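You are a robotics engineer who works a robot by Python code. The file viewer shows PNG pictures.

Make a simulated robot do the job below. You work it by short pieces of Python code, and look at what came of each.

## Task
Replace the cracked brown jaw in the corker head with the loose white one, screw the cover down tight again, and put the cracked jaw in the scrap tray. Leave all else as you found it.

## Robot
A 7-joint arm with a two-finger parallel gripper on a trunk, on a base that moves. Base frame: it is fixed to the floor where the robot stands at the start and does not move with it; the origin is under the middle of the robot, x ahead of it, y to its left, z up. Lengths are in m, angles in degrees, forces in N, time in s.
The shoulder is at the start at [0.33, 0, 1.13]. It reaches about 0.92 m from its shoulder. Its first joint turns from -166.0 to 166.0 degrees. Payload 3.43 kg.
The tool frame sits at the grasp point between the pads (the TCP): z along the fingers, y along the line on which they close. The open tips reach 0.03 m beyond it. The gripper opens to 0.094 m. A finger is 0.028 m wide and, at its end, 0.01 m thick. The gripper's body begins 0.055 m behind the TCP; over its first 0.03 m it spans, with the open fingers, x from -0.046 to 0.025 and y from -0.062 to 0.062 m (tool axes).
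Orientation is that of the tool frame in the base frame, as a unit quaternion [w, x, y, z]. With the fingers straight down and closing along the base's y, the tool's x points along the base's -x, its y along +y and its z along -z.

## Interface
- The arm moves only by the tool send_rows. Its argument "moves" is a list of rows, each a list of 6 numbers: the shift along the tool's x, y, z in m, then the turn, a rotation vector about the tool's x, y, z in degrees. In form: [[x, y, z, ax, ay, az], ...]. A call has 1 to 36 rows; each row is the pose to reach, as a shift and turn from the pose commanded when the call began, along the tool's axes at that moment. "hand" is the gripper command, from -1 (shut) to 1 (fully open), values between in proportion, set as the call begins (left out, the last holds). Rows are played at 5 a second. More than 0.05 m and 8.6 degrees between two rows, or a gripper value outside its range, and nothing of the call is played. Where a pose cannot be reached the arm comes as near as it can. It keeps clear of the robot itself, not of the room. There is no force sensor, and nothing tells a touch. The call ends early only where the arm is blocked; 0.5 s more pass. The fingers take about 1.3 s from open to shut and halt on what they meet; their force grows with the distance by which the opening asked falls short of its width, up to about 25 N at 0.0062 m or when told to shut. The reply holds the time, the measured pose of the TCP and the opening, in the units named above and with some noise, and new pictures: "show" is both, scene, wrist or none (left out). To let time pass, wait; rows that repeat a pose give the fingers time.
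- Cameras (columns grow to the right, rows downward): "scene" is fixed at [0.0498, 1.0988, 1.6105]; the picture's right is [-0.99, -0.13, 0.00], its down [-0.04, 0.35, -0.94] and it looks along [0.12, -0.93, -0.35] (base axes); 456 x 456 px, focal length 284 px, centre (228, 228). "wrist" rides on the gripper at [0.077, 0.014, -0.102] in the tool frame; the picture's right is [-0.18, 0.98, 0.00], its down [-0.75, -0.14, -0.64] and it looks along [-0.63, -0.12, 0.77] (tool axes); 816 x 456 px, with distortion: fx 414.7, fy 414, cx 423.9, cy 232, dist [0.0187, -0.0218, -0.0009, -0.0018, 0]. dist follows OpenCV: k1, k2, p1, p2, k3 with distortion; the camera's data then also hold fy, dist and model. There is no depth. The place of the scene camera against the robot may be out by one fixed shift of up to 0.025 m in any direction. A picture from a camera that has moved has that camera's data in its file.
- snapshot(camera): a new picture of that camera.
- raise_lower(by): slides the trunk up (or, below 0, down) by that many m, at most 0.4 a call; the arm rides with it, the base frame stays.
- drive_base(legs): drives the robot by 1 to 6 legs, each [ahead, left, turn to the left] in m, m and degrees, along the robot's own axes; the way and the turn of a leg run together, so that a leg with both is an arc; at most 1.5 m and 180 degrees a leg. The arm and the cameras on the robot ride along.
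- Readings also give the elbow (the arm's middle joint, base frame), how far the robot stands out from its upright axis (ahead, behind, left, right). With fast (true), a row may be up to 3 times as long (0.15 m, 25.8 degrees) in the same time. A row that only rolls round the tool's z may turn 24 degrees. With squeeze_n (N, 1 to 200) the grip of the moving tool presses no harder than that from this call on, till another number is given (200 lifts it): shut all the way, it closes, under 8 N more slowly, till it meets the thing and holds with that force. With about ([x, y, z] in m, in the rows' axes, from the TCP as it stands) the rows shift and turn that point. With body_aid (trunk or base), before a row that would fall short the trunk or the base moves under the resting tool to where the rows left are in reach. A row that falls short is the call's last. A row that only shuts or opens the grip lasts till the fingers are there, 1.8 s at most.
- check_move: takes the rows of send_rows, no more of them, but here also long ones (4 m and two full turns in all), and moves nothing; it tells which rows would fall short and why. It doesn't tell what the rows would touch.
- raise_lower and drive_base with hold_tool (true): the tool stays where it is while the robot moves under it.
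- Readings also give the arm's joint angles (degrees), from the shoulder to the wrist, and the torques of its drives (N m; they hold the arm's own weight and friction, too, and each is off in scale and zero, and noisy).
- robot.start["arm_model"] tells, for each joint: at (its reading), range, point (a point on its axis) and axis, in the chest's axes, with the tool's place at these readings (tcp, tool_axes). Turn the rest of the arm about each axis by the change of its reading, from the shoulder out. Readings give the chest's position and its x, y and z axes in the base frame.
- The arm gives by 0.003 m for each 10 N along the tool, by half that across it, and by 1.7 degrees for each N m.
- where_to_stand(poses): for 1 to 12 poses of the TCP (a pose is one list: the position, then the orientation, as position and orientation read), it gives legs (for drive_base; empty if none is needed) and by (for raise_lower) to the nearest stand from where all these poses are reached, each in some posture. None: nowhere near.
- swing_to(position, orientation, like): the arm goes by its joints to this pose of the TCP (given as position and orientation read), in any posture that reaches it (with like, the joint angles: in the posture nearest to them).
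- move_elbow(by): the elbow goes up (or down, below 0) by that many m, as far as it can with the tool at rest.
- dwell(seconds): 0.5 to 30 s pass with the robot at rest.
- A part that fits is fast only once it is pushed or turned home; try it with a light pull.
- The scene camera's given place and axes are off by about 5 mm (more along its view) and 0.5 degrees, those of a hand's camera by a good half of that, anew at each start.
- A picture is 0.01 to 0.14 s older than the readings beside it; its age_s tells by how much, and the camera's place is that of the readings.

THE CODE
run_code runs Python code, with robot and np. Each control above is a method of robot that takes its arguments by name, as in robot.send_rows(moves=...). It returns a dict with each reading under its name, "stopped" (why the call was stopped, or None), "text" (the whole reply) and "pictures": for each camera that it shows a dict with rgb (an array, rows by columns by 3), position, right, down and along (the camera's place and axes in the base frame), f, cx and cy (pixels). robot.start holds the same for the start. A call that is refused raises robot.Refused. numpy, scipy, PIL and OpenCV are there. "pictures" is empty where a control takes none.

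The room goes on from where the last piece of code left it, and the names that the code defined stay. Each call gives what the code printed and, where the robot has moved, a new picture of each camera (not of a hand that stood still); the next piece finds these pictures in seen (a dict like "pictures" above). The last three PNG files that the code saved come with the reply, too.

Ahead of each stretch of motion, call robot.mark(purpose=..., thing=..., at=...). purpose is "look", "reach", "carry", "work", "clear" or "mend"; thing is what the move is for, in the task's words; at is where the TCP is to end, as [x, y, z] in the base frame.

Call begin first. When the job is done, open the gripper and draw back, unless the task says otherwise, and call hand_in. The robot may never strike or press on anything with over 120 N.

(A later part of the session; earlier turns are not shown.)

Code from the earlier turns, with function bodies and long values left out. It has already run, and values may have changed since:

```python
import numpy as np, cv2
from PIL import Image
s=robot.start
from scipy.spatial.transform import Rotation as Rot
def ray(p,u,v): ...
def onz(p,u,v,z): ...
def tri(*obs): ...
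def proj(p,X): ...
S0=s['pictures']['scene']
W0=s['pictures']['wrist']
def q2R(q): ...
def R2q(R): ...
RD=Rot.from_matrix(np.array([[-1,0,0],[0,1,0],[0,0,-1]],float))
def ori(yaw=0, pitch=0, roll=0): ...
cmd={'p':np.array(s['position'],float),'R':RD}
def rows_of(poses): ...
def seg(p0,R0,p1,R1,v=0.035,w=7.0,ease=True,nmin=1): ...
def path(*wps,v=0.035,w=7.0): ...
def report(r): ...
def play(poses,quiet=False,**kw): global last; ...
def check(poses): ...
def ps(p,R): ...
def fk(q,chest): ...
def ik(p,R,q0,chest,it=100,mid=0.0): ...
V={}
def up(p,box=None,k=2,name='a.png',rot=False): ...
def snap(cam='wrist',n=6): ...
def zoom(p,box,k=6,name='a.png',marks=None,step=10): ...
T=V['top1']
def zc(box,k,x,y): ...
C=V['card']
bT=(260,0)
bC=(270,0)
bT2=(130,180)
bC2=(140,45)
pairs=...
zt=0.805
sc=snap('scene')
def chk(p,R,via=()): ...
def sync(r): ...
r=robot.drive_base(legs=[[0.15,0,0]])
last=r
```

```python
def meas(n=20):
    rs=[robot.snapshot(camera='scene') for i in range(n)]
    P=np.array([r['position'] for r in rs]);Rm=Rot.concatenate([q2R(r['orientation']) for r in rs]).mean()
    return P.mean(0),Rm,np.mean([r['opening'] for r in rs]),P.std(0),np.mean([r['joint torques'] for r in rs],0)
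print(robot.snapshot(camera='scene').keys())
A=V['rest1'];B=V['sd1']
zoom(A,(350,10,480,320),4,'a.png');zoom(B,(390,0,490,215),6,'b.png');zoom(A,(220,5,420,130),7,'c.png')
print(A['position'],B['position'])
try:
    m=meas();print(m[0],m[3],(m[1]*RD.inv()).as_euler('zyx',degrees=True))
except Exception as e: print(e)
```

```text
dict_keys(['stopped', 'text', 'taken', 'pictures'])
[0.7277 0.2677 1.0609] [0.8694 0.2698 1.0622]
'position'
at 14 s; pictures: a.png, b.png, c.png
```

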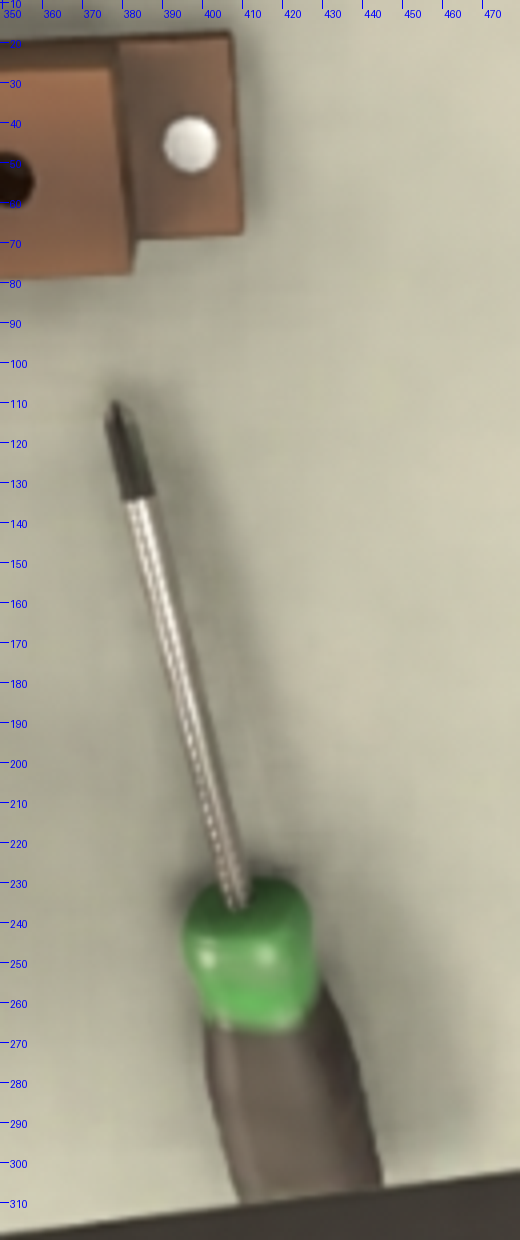

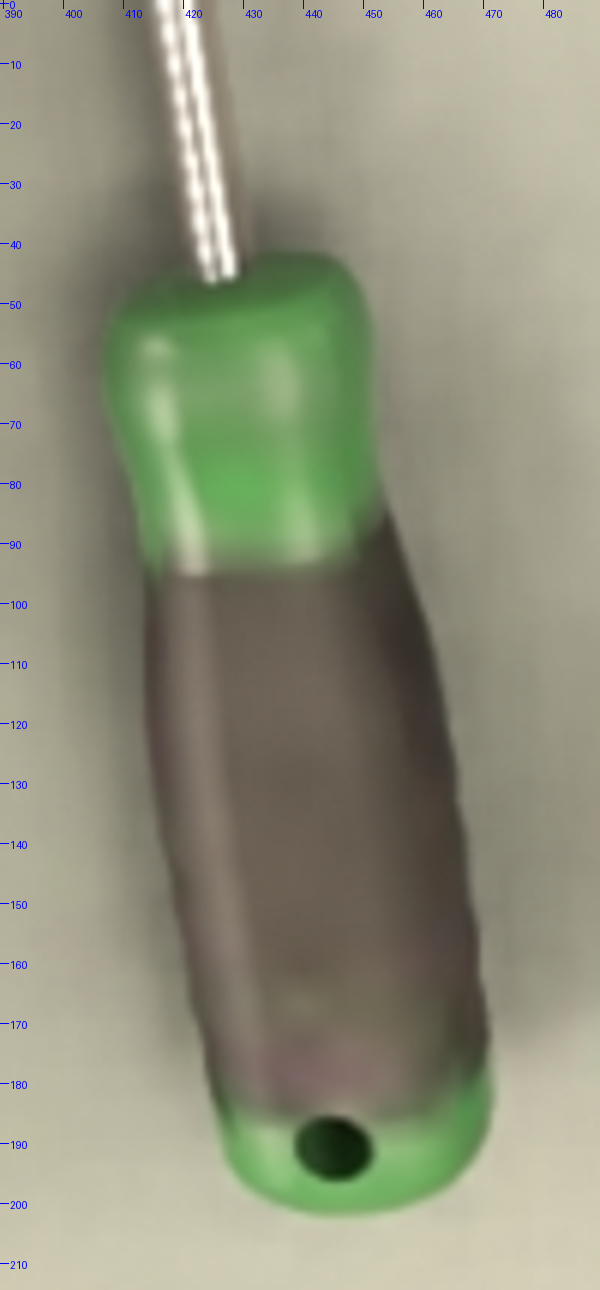

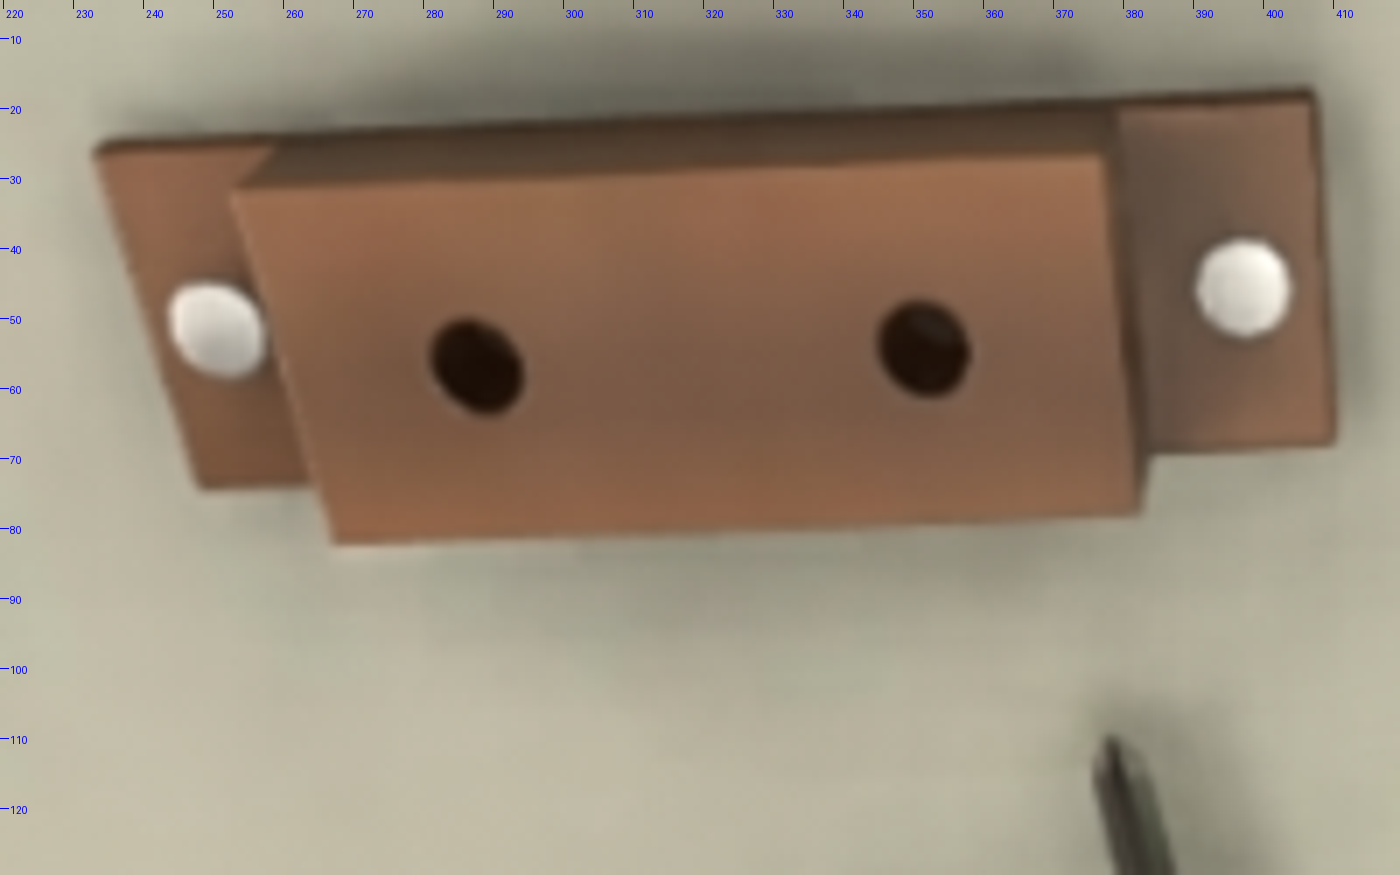

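```python
ps_=[robot.snapshot(camera='wrist')['pictures']['wrist'] for i in range(12)]
print(np.std([a['position'] for a in ps_],0),np.std([a['along'] for a in ps_],0))
OBS={}  # name -> list of (view, u, v)
def add(n,view,uv): OBS.setdefault(n,[]).append((view,float(uv[0]),float(uv[1])))
for n,a,b in [('h1',(472,436),(477,367)),('h2',(863,371),(923,349)),('rc1',(322,336),(231,191)),('rc2',(1070,203),(1104,155)),('rc3',(997,470),(1142,515)),('rc4',(287,587),(332,545)),('rf1',(92,300),(92,153)),('rf2',(1163,112),(1316,97)),('rf3',(1090,378),(1336,444))]:
    add(n,'top1',zc((600,70),8,*a));add(n,'rest1',zc((220,5),7,*b))
add('sdtip','top1',zc((600,70),8,815,640));add('sdtip','rest1',zc((220,5),7,1109,736))
add('sdblack','top1',zc((600,70),8,806,777));add('sdblack','rest1',zc((350,10),4,138,498))
add('sdneck','rest1',zc((350,10),4,237,903));add('sdneck','sd1',zc((390,0),6,227,275));add('sdneck','card',zc((630,0),8,420,462))
add('sdhole','sd1',zc((390,0),6,335,1148));add('sdhole','card',zc((630,0),8,328,962))
for n,(a,b) in dict(screwR=((277,742),(314,132)),pinFR=((535,888),(574,257)),pinFL=((890,820),(899,166)),collar=((660,728),(694,122)),covFR=((276,947),(327,308)),covFL=((1202,794),(1185,93))).items():
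    add(n,'top1',zc(bT,5,*a));add(n,'card',zc(bC,5,*b))
for n,(a,b) in pairs.items():
    add('j'+n,'top1',zc(bT2,10,*a));add('j'+n,'card',zc(bC2,10,*b))
add('boltFL','top1',zc(bT,5,1330,738));add('boltFL','rest1',(816-1520/2-0.5,456-805/2-0.5))
def T3(n): return tri(*[(V[v],a,b) for v,a,b in OBS[n]])
for n in OBS:
    X,e=T3(n);print(n,X,np.round(np.array(e)*1000,2))
```

```text
[0. 0. 0.] [0. 0. 0.]
h1 [0.8103 0.2001 0.8181] [0.67 0.67]
h2 [0.805  0.2357 0.8185] [0.62 0.62]
rc1 [0.7992 0.1826 0.8179] [0.57 0.57]
rc2 [0.7894 0.2495 0.8173] [0.65 0.65]
rc3 [0.8164 0.2535 0.8178] [0.67 0.67]
rc4 [0.8261 0.1867 0.8182] [0.72 0.72]
rf1 [0.8018 0.1665 0.8026] [0.85 0.85]
rf2 [0.7868 0.2653 0.8031] [0.73 0.73]
rf3 [0.8136 0.2691 0.8042] [0.61 0.61]
sdtip [0.8411 0.2507 0.8067] [0.53 0.53]
sdblack [0.8573 0.2553 0.8078] [0.39 0.39]
sdneck [0.9399 0.2795 0.8131] [0.83 1.23 0.55]
sdhole [1.0257 0.302  0.8311] [0.75 0.75]
screwR [ 0.7762 -0.048   0.8978] [0.2 0.2]
pinFR [ 0.7918 -0.0179  0.9077] [0.13 0.13]
pinFL [0.7847 0.0254 0.9068] [0.1 0.1]
collar [0.7671 0.0002 0.9149] [0.06 0.06]
covFR [ 0.8067 -0.055   0.8958] [0. 0.]
covFL [0.7895 0.0644 0.8952] [0. 0.]
jtopNR [ 0.8652 -0.2318  0.8289] [0.39 0.39]
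jtopNL [ 0.8718 -0.1867  0.8309] [0.62 0.62]
jtopFR [ 0.8844 -0.235   0.8301] [0.38 0.38]
jtopFL [ 0.8899 -0.1894  0.8334] [0.27 0.27]
jbotNR [ 0.865  -0.2312  0.8047] [0.1 0.1]
jbotNL [ 0.8741 -0.1896  0.8033] [0.56 0.56]
jpin [ 0.8817 -0.2022  0.8434] [0.42 0.42]
boltFL [0.8117 0.092  0.8438] [0.7 0.7]
at 14 s; pictures: none, as the robot has not moved
```

```python
tip0=T3('sdtip')[0];neck0=T3('sdneck')[0]
L=[(112,320),(103,360),(112,430),(128,480),(142,560),(144,640),(146,730),(158,820),(174,900),(190,980),(205,1060),(215,1110),(228,1165),(260,1198)]
Rr=[(345,265),(373,330),(373,420),(382,500),(410,565),(432,640),(452,740),(466,840),(478,940),(488,1030),(494,1090),(485,1140),(450,1185),(400,1207)]
u=np.array([np.cos(np.radians(15.6)),np.sin(np.radians(15.6)),0]);n=np.array([-u[1],u[0],0])
for side in (L,Rr):
    out=[]
    for a in side:
        X=onz(B,*zc((390,0),6,*a),0.817);out.append(((X-neck0)@u*1000,(X-neck0)@n*1000))
    print(np.round(out,1).tolist())
print('hole',(T3('sdhole')[0]-neck0)@u,(T3('sdhole')[0]-neck0)@n,'tip',(tip0-neck0)@u,(tip0-neck0)@n)
# finger outline in the tool frame
def tcp_of(p):
    Rc=np.array([p['right'],p['down'],p['along']]).T
    return Rc
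R0m=q2R(s['orientation']);CAMP=R0m.inv().apply(np.array(W0['position'])-np.array(s['position']));CAMR=R0m.inv().as_matrix()@np.array([W0['right'],W0['down'],W0['along']]).T
print(CAMP,CAMR)
TC=dict(B);TC['position']=CAMP;TC['right'],TC['down'],TC['along']=CAMR.T
def ony(p,u,v,y):
    o,d=ray(p,u,v);return o+d*(y-o[1])/d[1]
zoom(B,(230,130,350,330),6,'a.png');zoom(B,(510,90,640,300),6,'b.png')
```

```text
[[1.1, -10.0], [4.5, -11.5], [11.1, -11.9], [16.1, -11.2], [24.1, -11.3], [32.4, -12.6], [42.1, -14.1], [52.4, -14.7], [62.2, -14.6], [72.5, -14.6], [83.2, -14.6], [90.2, -14.6], [98.2, -14.3], [103.6, -11.3]]
[[-0.2, 12.3], [6.0, 14.2], [14.2, 13.2], [22.1, 13.2], [29.0, 15.2], [37.2, 16.5], [48.4, 17.5], [60.2, 17.8], [72.7, 18.0], [84.5, 18.0], [92.8, 18.0], [99.7, 16.3], [105.5, 11.6], [107.7, 5.3]]
hole 0.08871108545909245 -0.0013626331551828358 tip -0.1029298247654984 -0.0011706897479479175
[ 0.076   0.016  -0.1015] [[-0.1833 -0.7553 -0.6292]
 [ 0.983  -0.1407 -0.1176]
 [ 0.0003 -0.6401  0.7683]]
at 14 s; pictures: a.png, b.png
```

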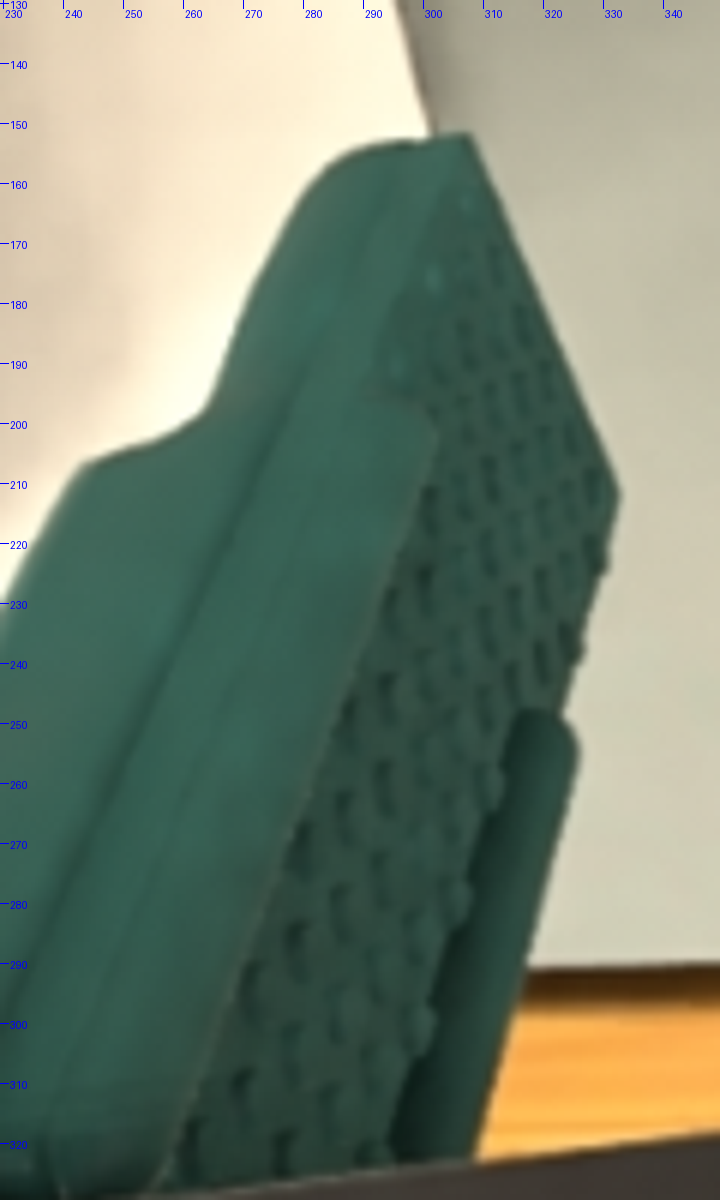

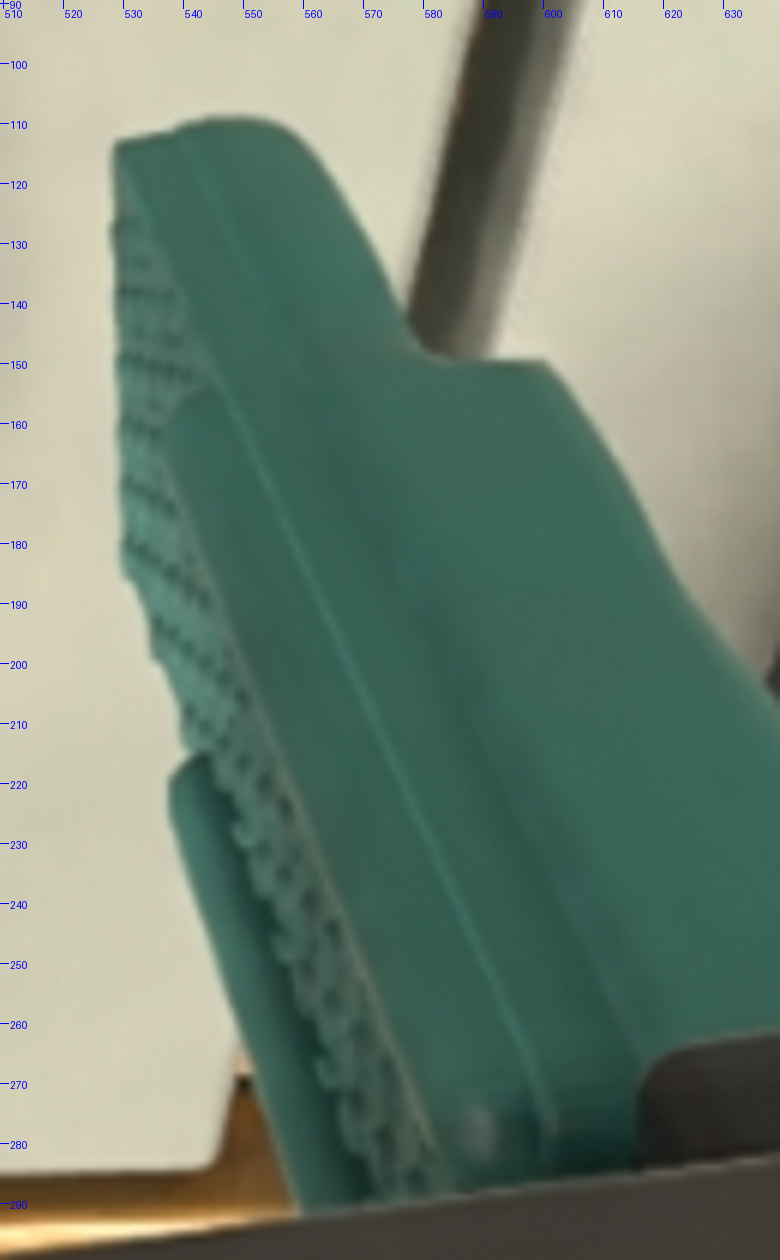

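```python
w=0.0752
for nme,uv,y in [('L+x',zc((230,130),6,470,132),-w/2),('L-x',zc((230,130),6,621,494),-w/2),('R+x',zc((510,90),6,114,142),w/2),('R-x',zc((510,90),6,123,572),w/2)]:
    print(nme,np.round(uv,1),onz(TC,*uv,0.03),ony(TC,*uv,y))
for nme,uv,x in [('railL+x start',zc((230,130),6,400,400),0.014),('railL+x top',zc((230,130),6,437,440),0.014),('railL+x mid',zc((230,130),6,300,800),0.014),('pad edge',zc((230,130),6,375,370),0.014),('railR+x start',zc((510,90),6,213,388),0.014),('railR top',zc((510,90),6,167,440),0.014),('railR mid',zc((510,90),6,300,800),0.014),('railL-x',zc((230,130),6,580,750),-0.014)]:
    o,d=ray(TC,*uv);print(nme,o+d*(x-o[0])/d[0])
zoom(T,(200,130,330,330),6,'a.png');zoom(T,(540,90,670,300),6,'b.png')
```

```text
L+x [307.8 151.5] [ 0.0124 -0.0377  0.03  ] [ 0.0125 -0.0376  0.0298]
L-x [333.  211.8] [-0.0148 -0.0376  0.03  ] [-0.0149 -0.0376  0.0301]
R+x [528.5 113.2] [0.0126 0.0395 0.03  ] [0.0178 0.0376 0.0192]
R-x [530.  184.8] [-0.0162  0.0394  0.03  ] [-0.009   0.0376  0.0198]
railL+x start [ 0.014  -0.0337 -0.0009]
railL+x top [ 0.014  -0.0309 -0.005 ]
railL+x mid [ 0.014  -0.0308 -0.0296]
pad edge [ 0.014  -0.0358  0.0022]
railR+x start [0.014  0.0384 0.0004]
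railR top [ 0.014   0.0356 -0.0034]
railR mid [ 0.014   0.0351 -0.0293]
railL-x [-0.014  -0.0351  0.0038]
at 14 s; pictures: a.png, b.png
```

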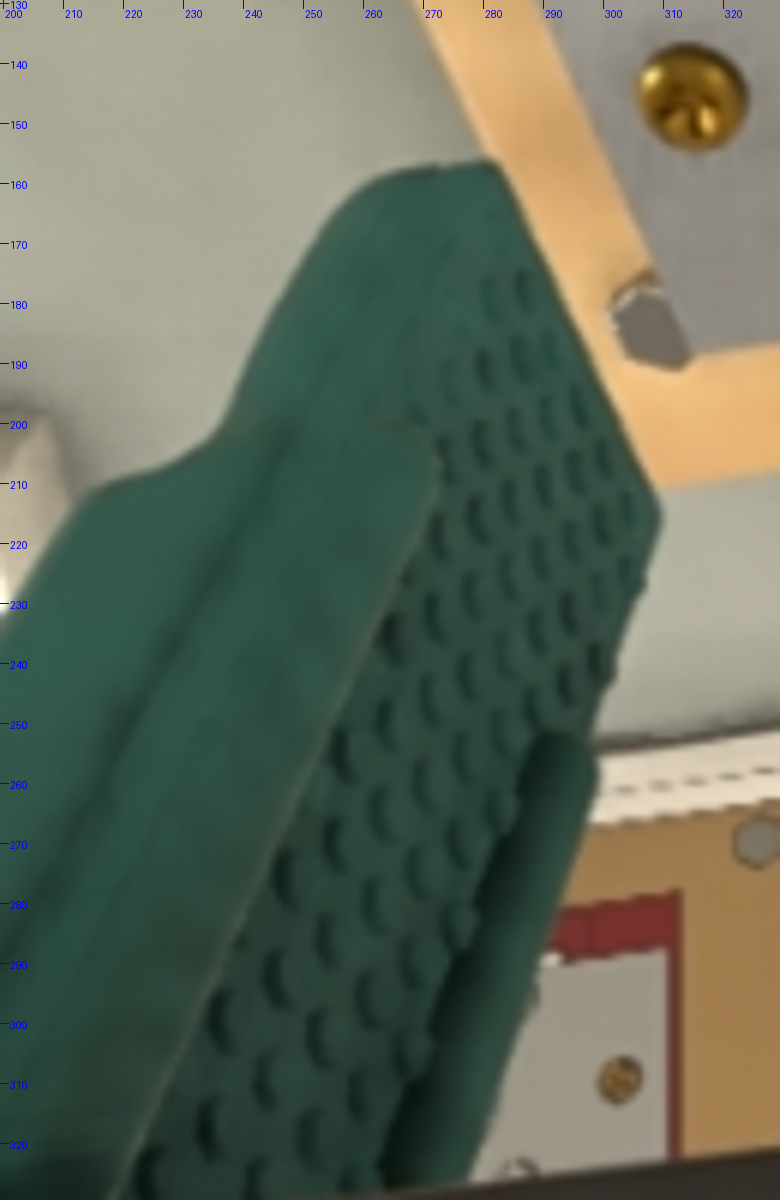

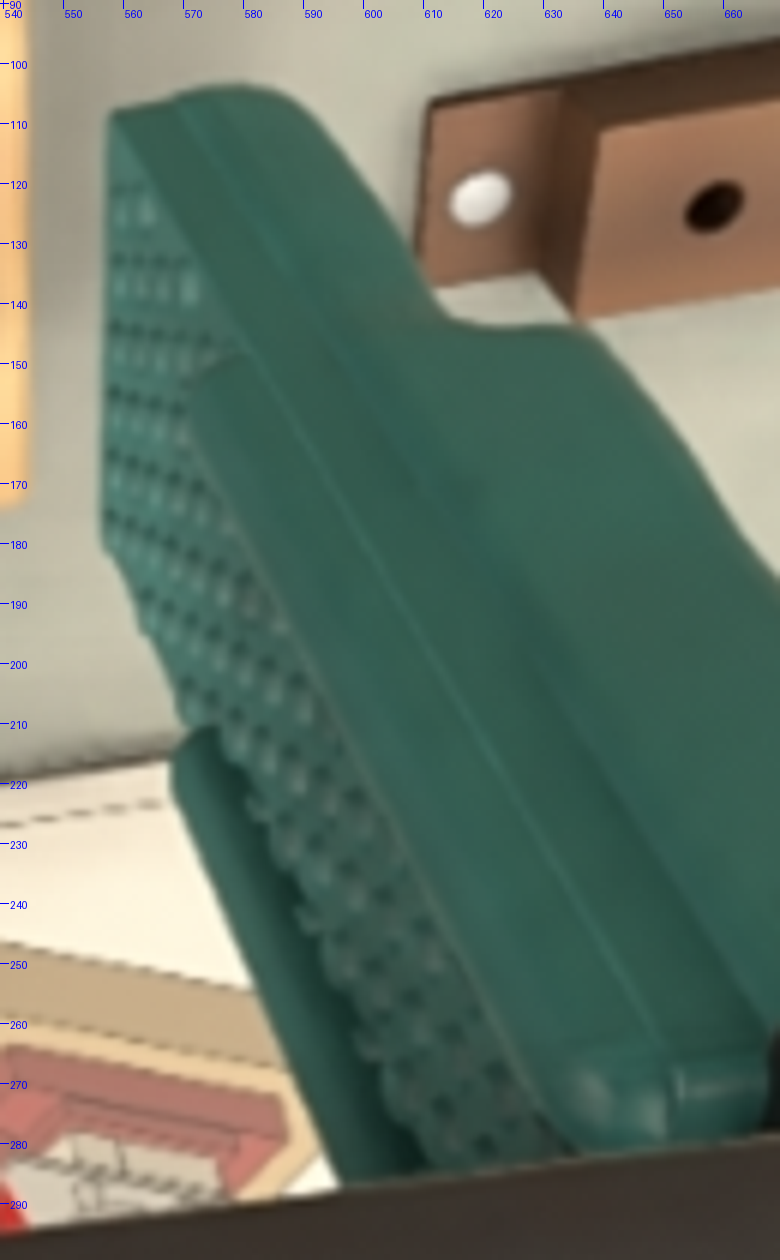

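```python
CAMP=np.array([0.0768,0.0148,-0.1015])
def cam_tcp(p):
    Rc=np.array([p['right'],p['down'],p['along']]).T
    R=Rot.from_matrix(Rc@CAMR.T);return np.array(p['position'])-R.apply(CAMP),R
pc,Rc=cam_tcp(B);print(pc,(Rc*RD.inv()).as_euler('zyx',degrees=True))
for v in ('card','top1','rest1'):
    a,b=cam_tcp(V[v]);print(v,a,(b*RD.inv()).as_euler('ZYX',degrees=True))
cmd['p']=(pc+np.array(last['position']))/2;cmd['R']=ori(16.9)
G=neck0+0.080*u+0.0016*n;G[2]=0.8365;print(G)
print(robot.check_move(moves=rows_of(path((G+[0,0,0.05],ori(16)),(G,ori(16)))))['text'])
for dz in (0.05,0.07):
  for z in (1.08,1.12):
    print(dz,z,chk([0.761,0.048,z+dz],ori(8)),chk([0.775,-0.048,z+dz],ori(8)))
```

```text
[0.9476 0.2784 0.9611] [16.8634 -0.2526  0.2917]
card [ 0.7015 -0.0001  1.0711] [  4.9381 -28.1894   0.1974]
top1 [0.7357 0.0193 1.0206] [ 7.9746 -0.1594 -0.0814]
rest1 [0.806  0.2757 0.9598] [16.6736 -0.3116  0.0124]
[1.0166 0.3025 0.8365]
every row is in reach
0.05 1.08 every row is in reach every row is in reach
0.05 1.12 every row is in reach every row is in reach
0.07 1.08 every row is in reach every row is in reach
0.07 1.12 every row is in reach every row is in reach
at 14 s; pictures: scene, wrist
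```

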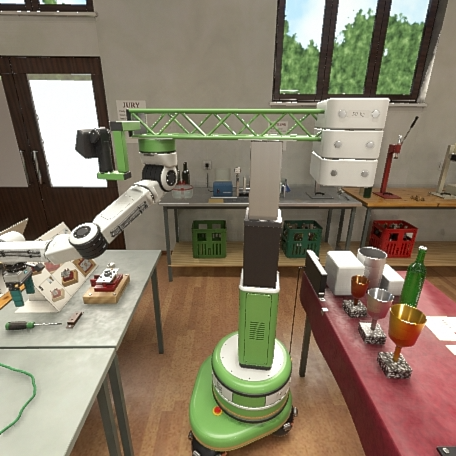

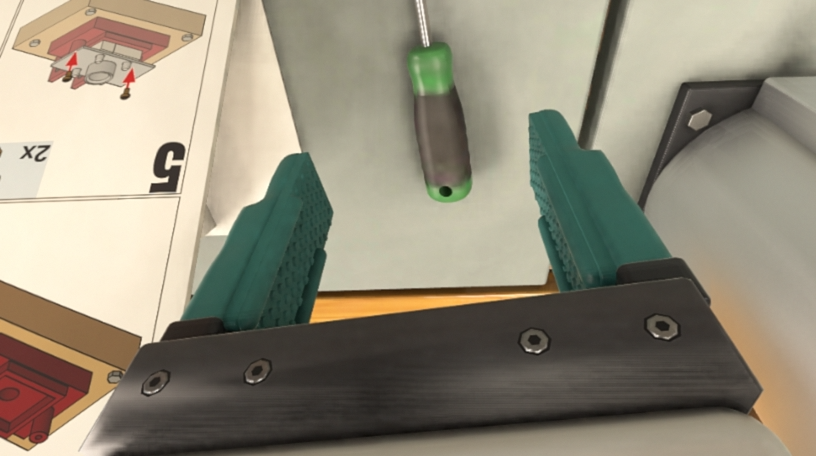

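```python
Ms=[R.inv().as_matrix()@np.array([V[v]['right'],V[v]['down'],V[v]['along']]).T for v,R in (('card',ori(5,28)),('top1',ori(8)),('rest1',ori(17)))]
CAMR=Rot.from_matrix(Ms+[CAMR]).mean().as_matrix();print(CAMR)
TC['position']=CAMP;TC['right'],TC['down'],TC['along']=CAMR.T
robot.mark(purpose='reach',thing='screwdriver',at=[float(a) for a in G])
r=robot.raise_lower(by=-0.05);cmd['p']=cmd['p']+[0,0,-0.05];report(r)
r=play(path((G+[0,0,0.035],ori(16))),hand=0.25)
V['sd2']=snap();print(cam_tcp(V['sd2'])[0])
X=[G*[1,1,0]+[0,0,0.8195],T3('sdhole')[0],neck0]
zoom(V['sd2'],(280,0,580,300),4,'a.png',proj(V['sd2'],X))
```

```text
[[-0.1851 -0.7532 -0.6312]
 [ 0.9827 -0.1423 -0.1184]
 [-0.0007 -0.6422  0.7665]]
t 15.4 pos [0.9483, 0.2778, 0.9104] err [ 0.5812 -0.4151 -0.3433] rot err [ 0.147  -0.2099  0.0085] open 0.075 stopped None
  q [-70.4, 63.6, 84.6, 69.7, -63.2, -85.5, -15.9] tq [1.85, 19.42, -8.84, 3.48, -0.73, 0.06, 0.03] elbow [0.6206, 0.3008, 1.1583] chest [0.4733, -0.0001, 1.3184]
t 16.6 pos [1.0154, 0.303, 0.8742] err [-1.1526  0.4565  2.7   ] rot err [ 0.3565 -0.0657 -0.1289] open 0.0593 stopped None
  q [-54.0, 64.2, 77.6, 39.8, -63.8, -77.6, -1.7] tq [0.96, 22.71, -6.33, 3.75, -0.79, 0.01, -0.03] elbow [0.7008, 0.2515, 1.165] chest [0.4732, -0.0001, 1.3184]
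[1.0176 0.303  0.8736]
at 17 s; pictures: scene, wrist, a.png
```

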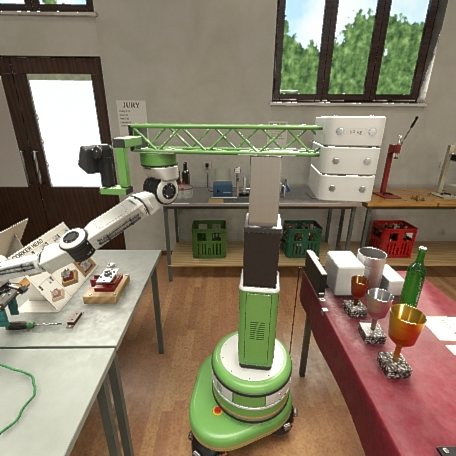

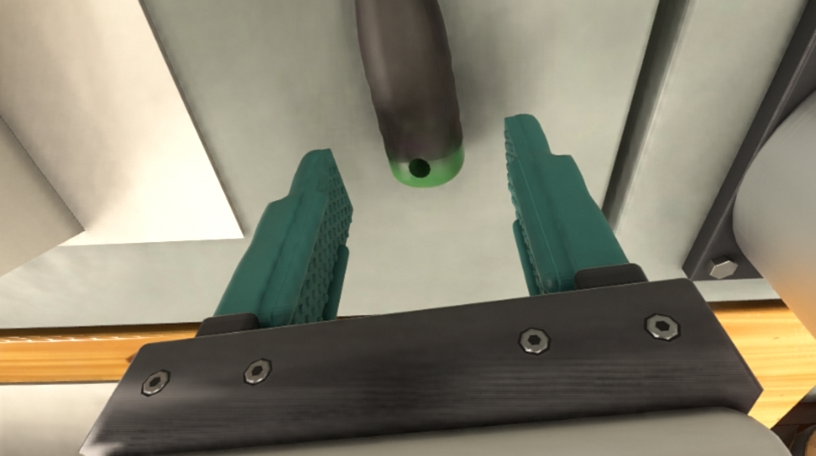

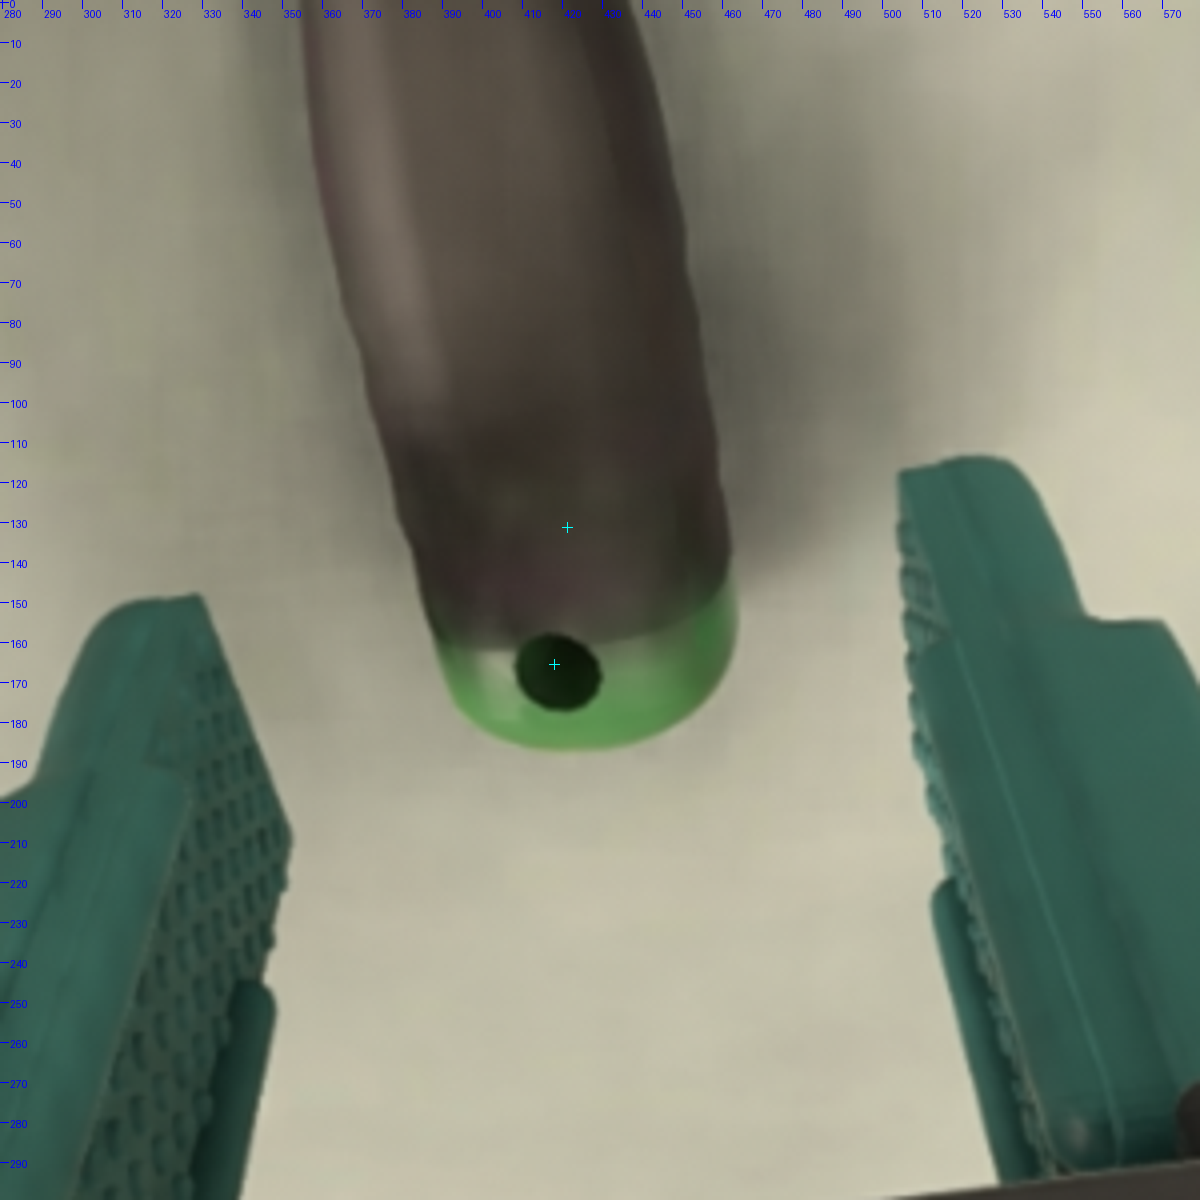

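```python
add('sdhole','sd2',(419.2,167.0));print(T3('sdhole'))
print('end',(onz(V['sd2'],424,186,0.828)-neck0)@u)
Gc=G-0.003*u+[0,0,-0.0015]
r=play(path((Gc,ori(16),0.015)))
r=play([(Gc,ori(16))],hand=-1,squeeze_n=3)
V['g1']=snap();print(cam_tcp(V['g1'])[0])
```

```text
(array([1.0263, 0.3024, 0.8307]), [0.0008368961340864263, 0.0007371589807707711, 0.00029742878889127])
end 0.10073362826935013
t 17.9 pos [1.0152, 0.3028, 0.8339] err [ 1.5368  1.0632 -1.1   ] rot err [ 0.3725 -0.1792 -0.1289] open 0.0593 stopped None
  q [-51.2, 61.5, 76.2, 32.8, -62.7, -72.9, 1.8] tq [1.08, 22.91, -5.43, 3.78, -0.74, -0.07, -0.09] elbow [0.7073, 0.2362, 1.1493] chest [0.4733, -0.0001, 1.3184]
t 20.9 pos [1.0153, 0.3029, 0.8341] err [ 1.6368  1.1632 -0.9   ] rot err [ 0.3565 -0.0657 -0.1289] open 0.0336 stopped None
  q [-50.9, 61.6, 76.0, 32.4, -62.7, -73.1, 2.0] tq [1.48, 23.02, -5.6, 3.42, -0.67, 0.17, -0.04] elbow [0.7097, 0.2372, 1.1531] chest [0.4732, -0.0002, 1.3184]
[1.0137 0.3025 0.8341]
at 21 s; pictures: scene, wrist
```

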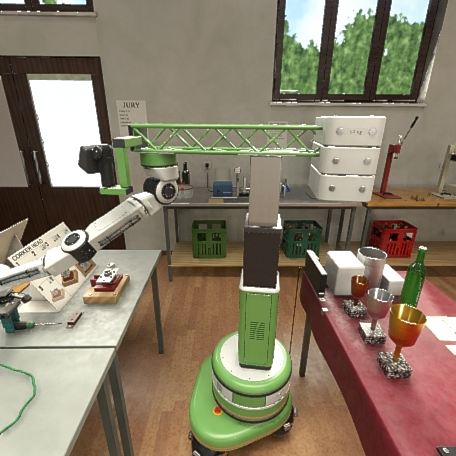

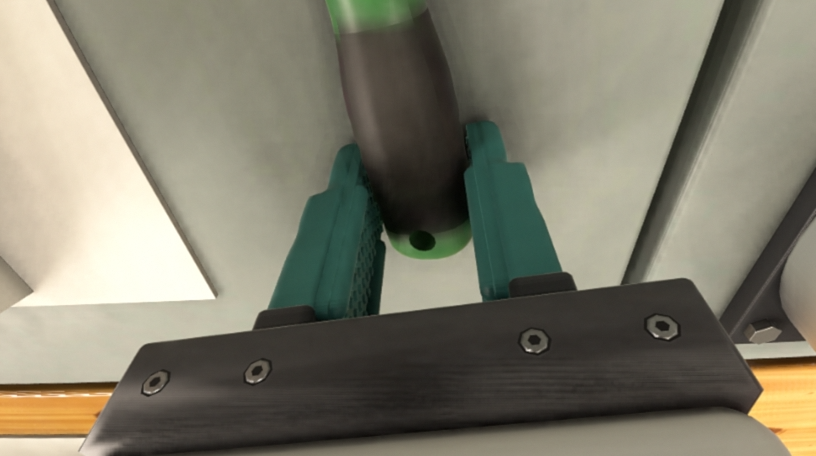

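```python
u16=np.array([np.cos(np.radians(16)),np.sin(np.radians(16)),0]);Z=np.array([0,0,1.])
K=np.array([0.8188,0.2380,0.8045]);Lp=0.1816;PZ=0.015
def arcpose(e,pitch,back=0.0,dl=0.0,Kk=None,uu=None,yaw=16):
    Kk=K if Kk is None else Kk;uu=u16 if uu is None else uu
    R=ori(yaw,pitch);P=Kk+back*uu+(Lp-dl)*(np.cos(np.radians(e))*uu+np.sin(np.radians(e))*Z)
    return P-R.apply([0,0,PZ]),R
robot.mark(purpose='carry',thing='screwdriver',at=[float(a) for a in arcpose(90,0)[0]])
p1,R1=arcpose(18,4,back=0.012);print(p1)
r=play(path((p1,R1,0.012)))
V['g2']=snap()
sc=snap('scene');zoom(sc,(0,260,110,350),10,'a.png')
```

```text
[0.9954 0.2886 0.8756]
t 22.2 pos [0.995, 0.2888, 0.8761] err [-0.3506  0.1749  0.5191] rot err [ 0.1487 -0.1442  0.1017] open 0.0336 stopped None
  q [-62.4, 61.9, 81.4, 55.3, -61.3, -76.7, -9.1] tq [1.69, 21.19, -8.42, 3.44, -0.95, -0.06, 0.06] elbow [0.6585, 0.2755, 1.1483] chest [0.4724, 0.0015, 1.3199]
at 22 s; pictures: scene, wrist, a.png
```

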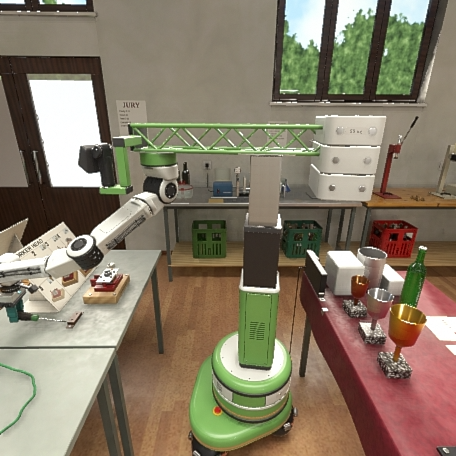

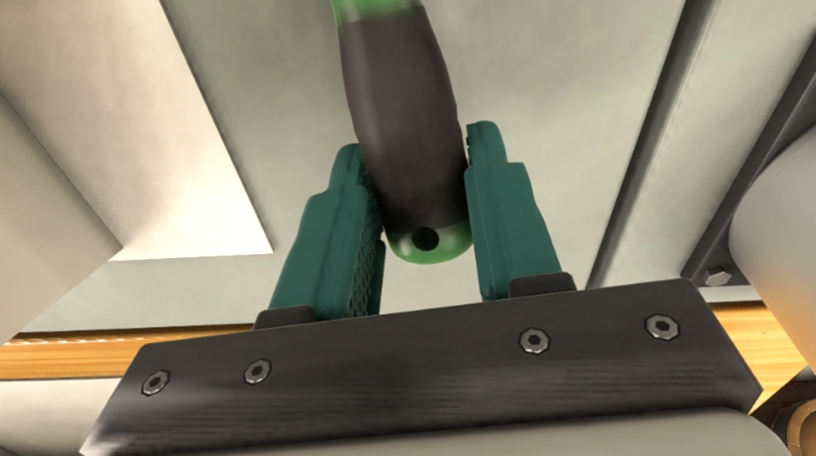

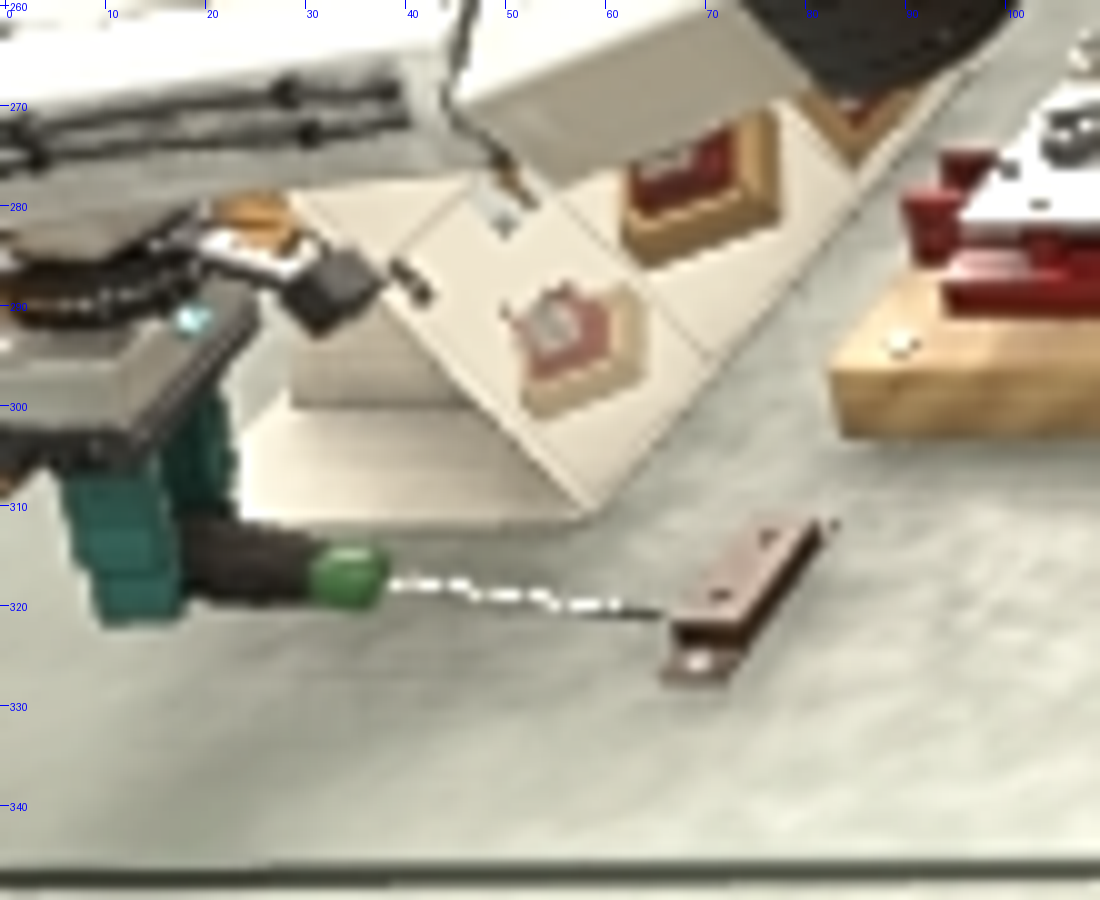

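```python
print(proj(S0,[[0.841,0.2507,0.8055],K+0.012*u16,K+0.008*u16+[0,0,0.03]]))
zoom(S0,(0,300,100,340),12,'a.png',step=5);zoom(sc,(0,300,100,340),12,'b.png',step=5)
for v in ('g1','g2'): zoom(V[v],(320,0,540,280),4,v+'.png')
Image.fromarray(np.hstack([np.array(Image.open(v+'.png')) for v in ('g1','g2')])).save('c.png')
```

```text
[[ 62.9549 330.6798]
 [ 66.904  329.5437]
 [ 66.4831 323.5079]]
at 22 s; pictures: g1.png, g2.png, c.png
```

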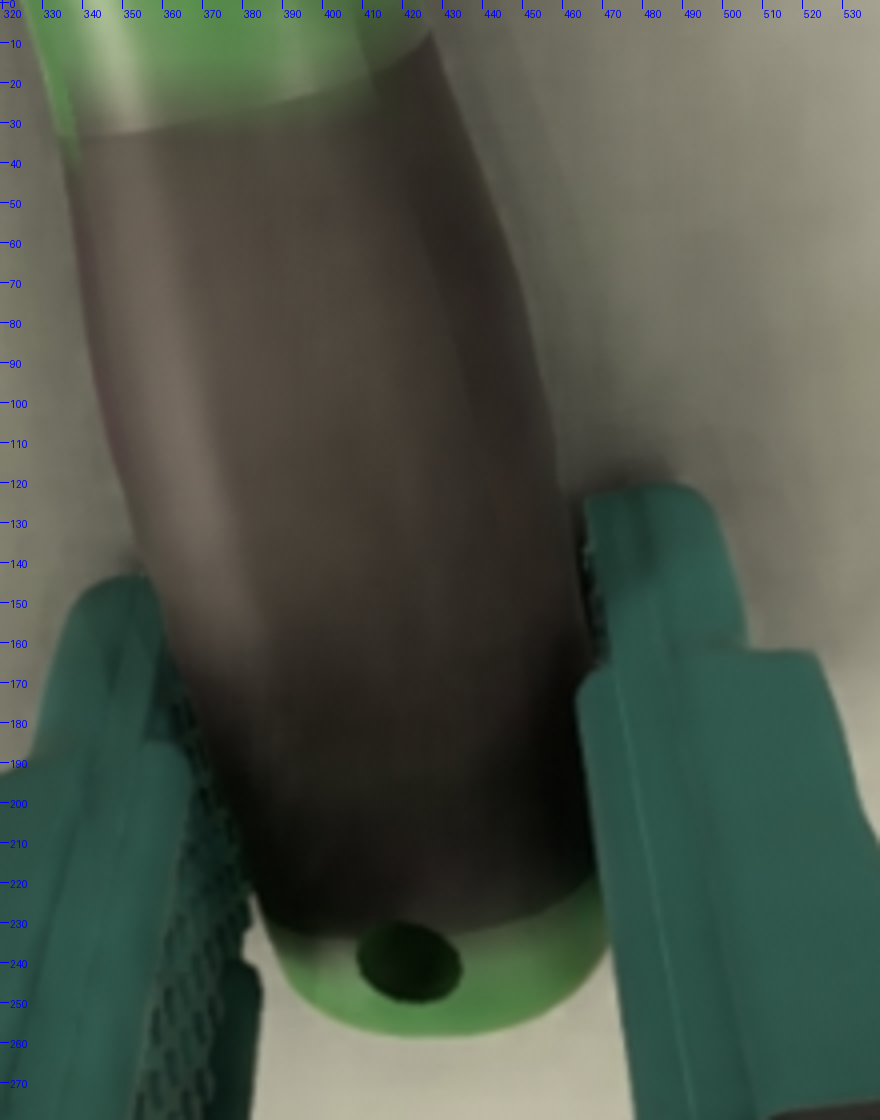

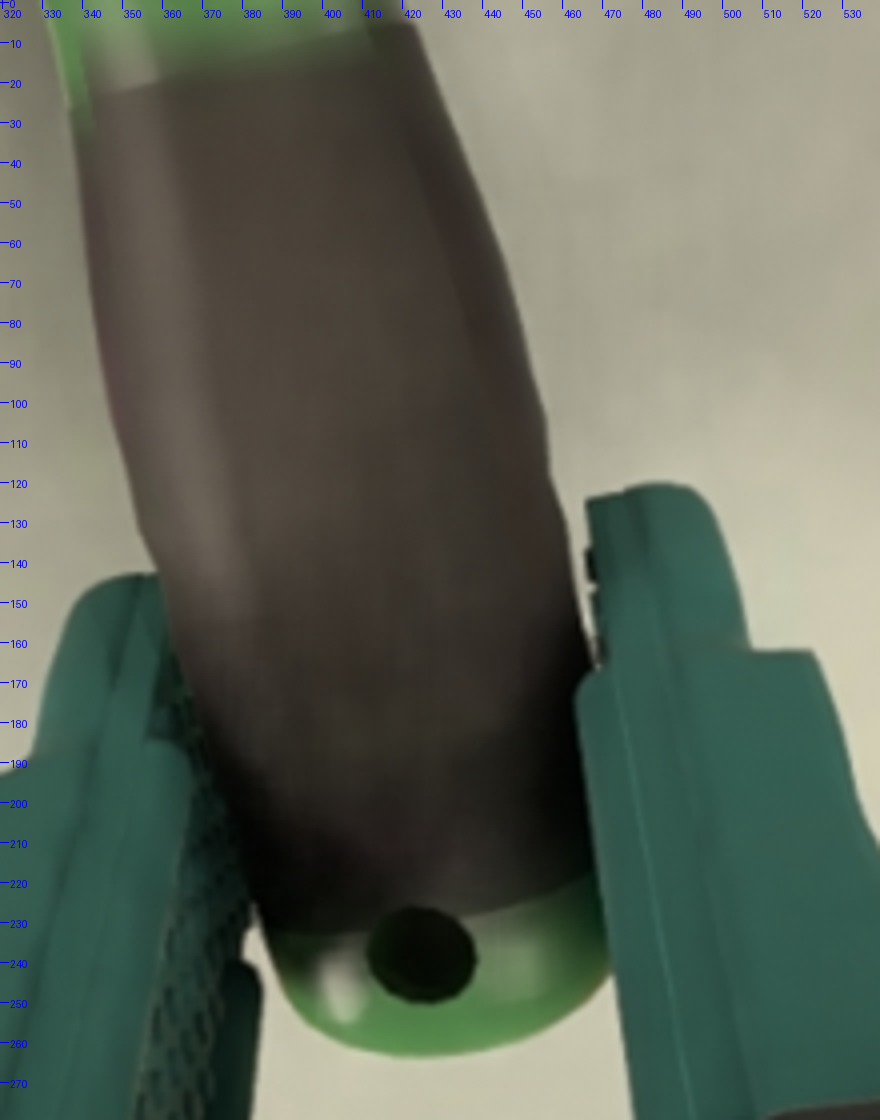

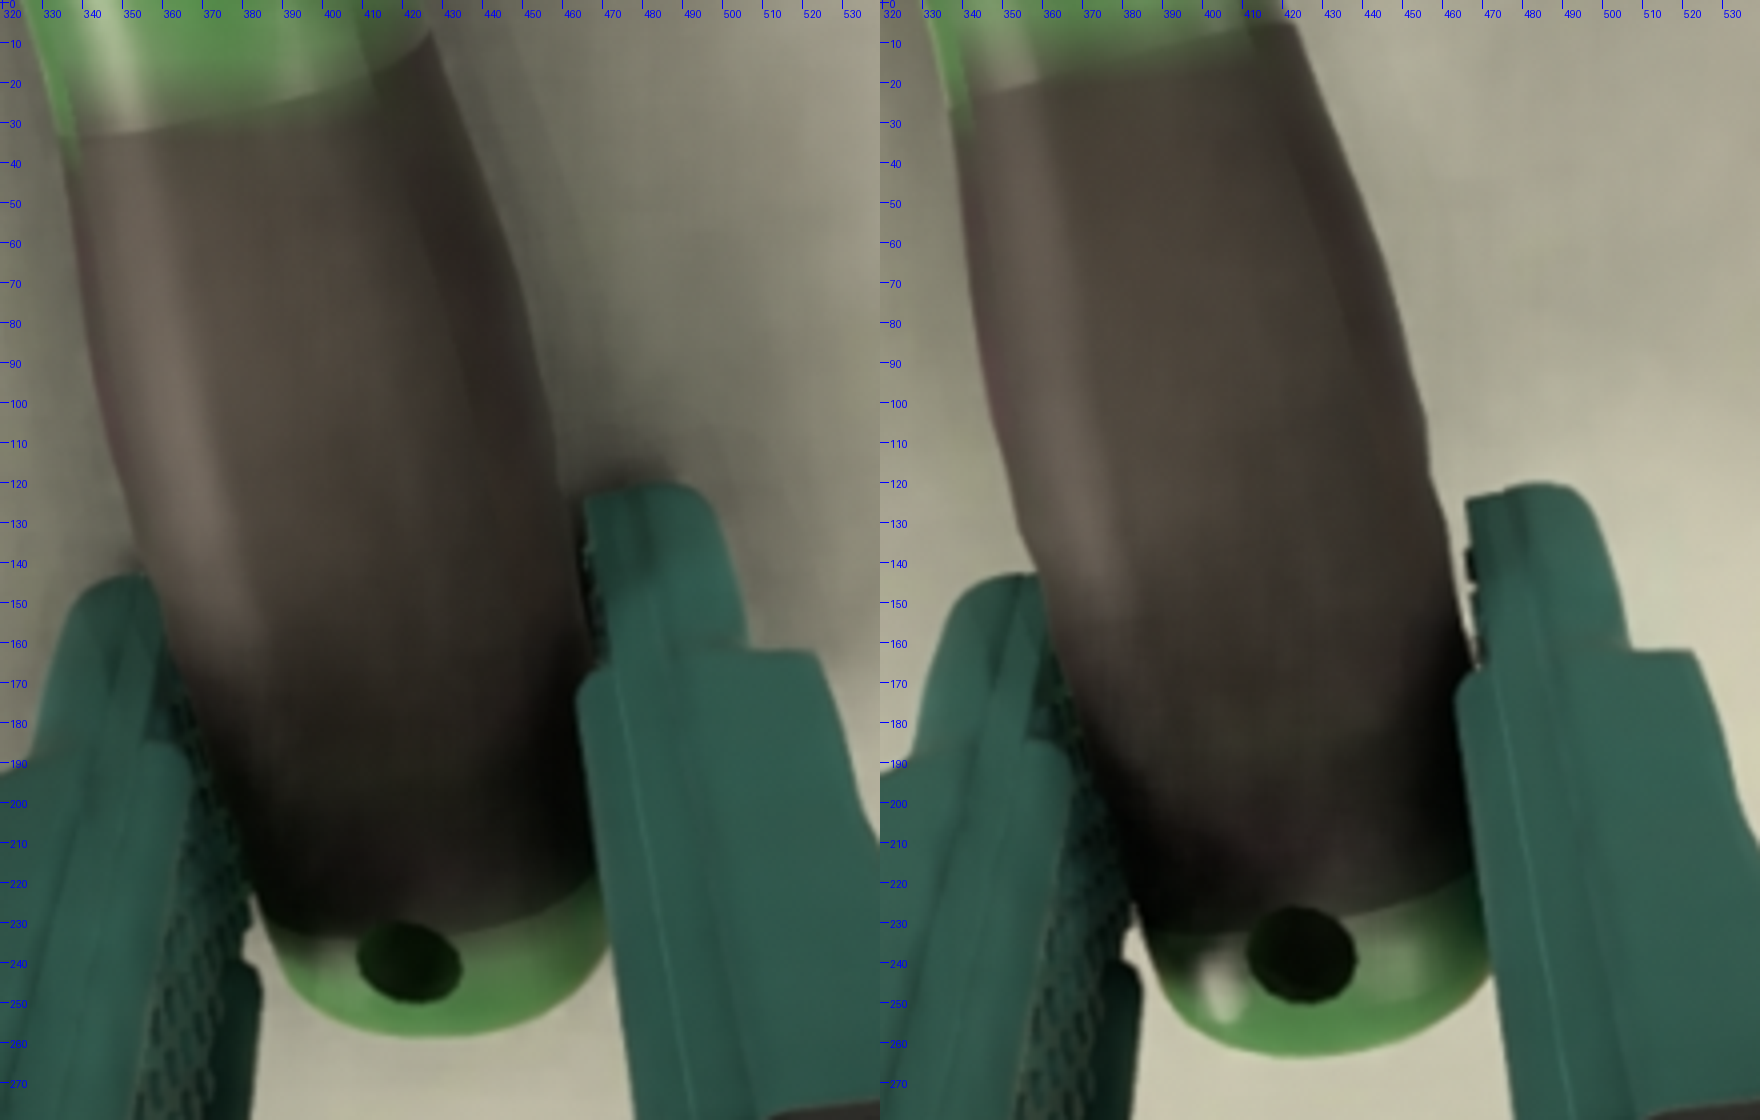

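```python
P=[arcpose(e,pi,back=b,dl=dl) for e,pi,b,dl in [(21,4,0.008,0),(25,4,0.004,0.0003),(30,4,0.001,0.0006),(36,3,0,0.001),(42,2,0,0.0015),(48,1,0,0.002),(53,0,0,0.0025),(56,0,0,0.003)]]
r=play(P)
V['g3']=snap()
sc=snap('scene');zoom(sc,(0,250,110,350),10,'a.png')
```

```text
t 25.6 pos [0.9149, 0.2645, 0.9684] err [ 0.097  -1.0284  0.8339] rot err [ 0.2589 -0.1951  0.2116] open 0.0008 stopped None
  q [-76.4, 66.8, 84.9, 83.3, -66.0, -91.8, -21.5] tq [2.39, 19.17, -10.16, 3.85, -0.9, -0.19, -0.06] elbow [0.5879, 0.326, 1.1784] chest [0.4729, 0.0001, 1.3198]
at 26 s; pictures: scene, wrist, a.png
```

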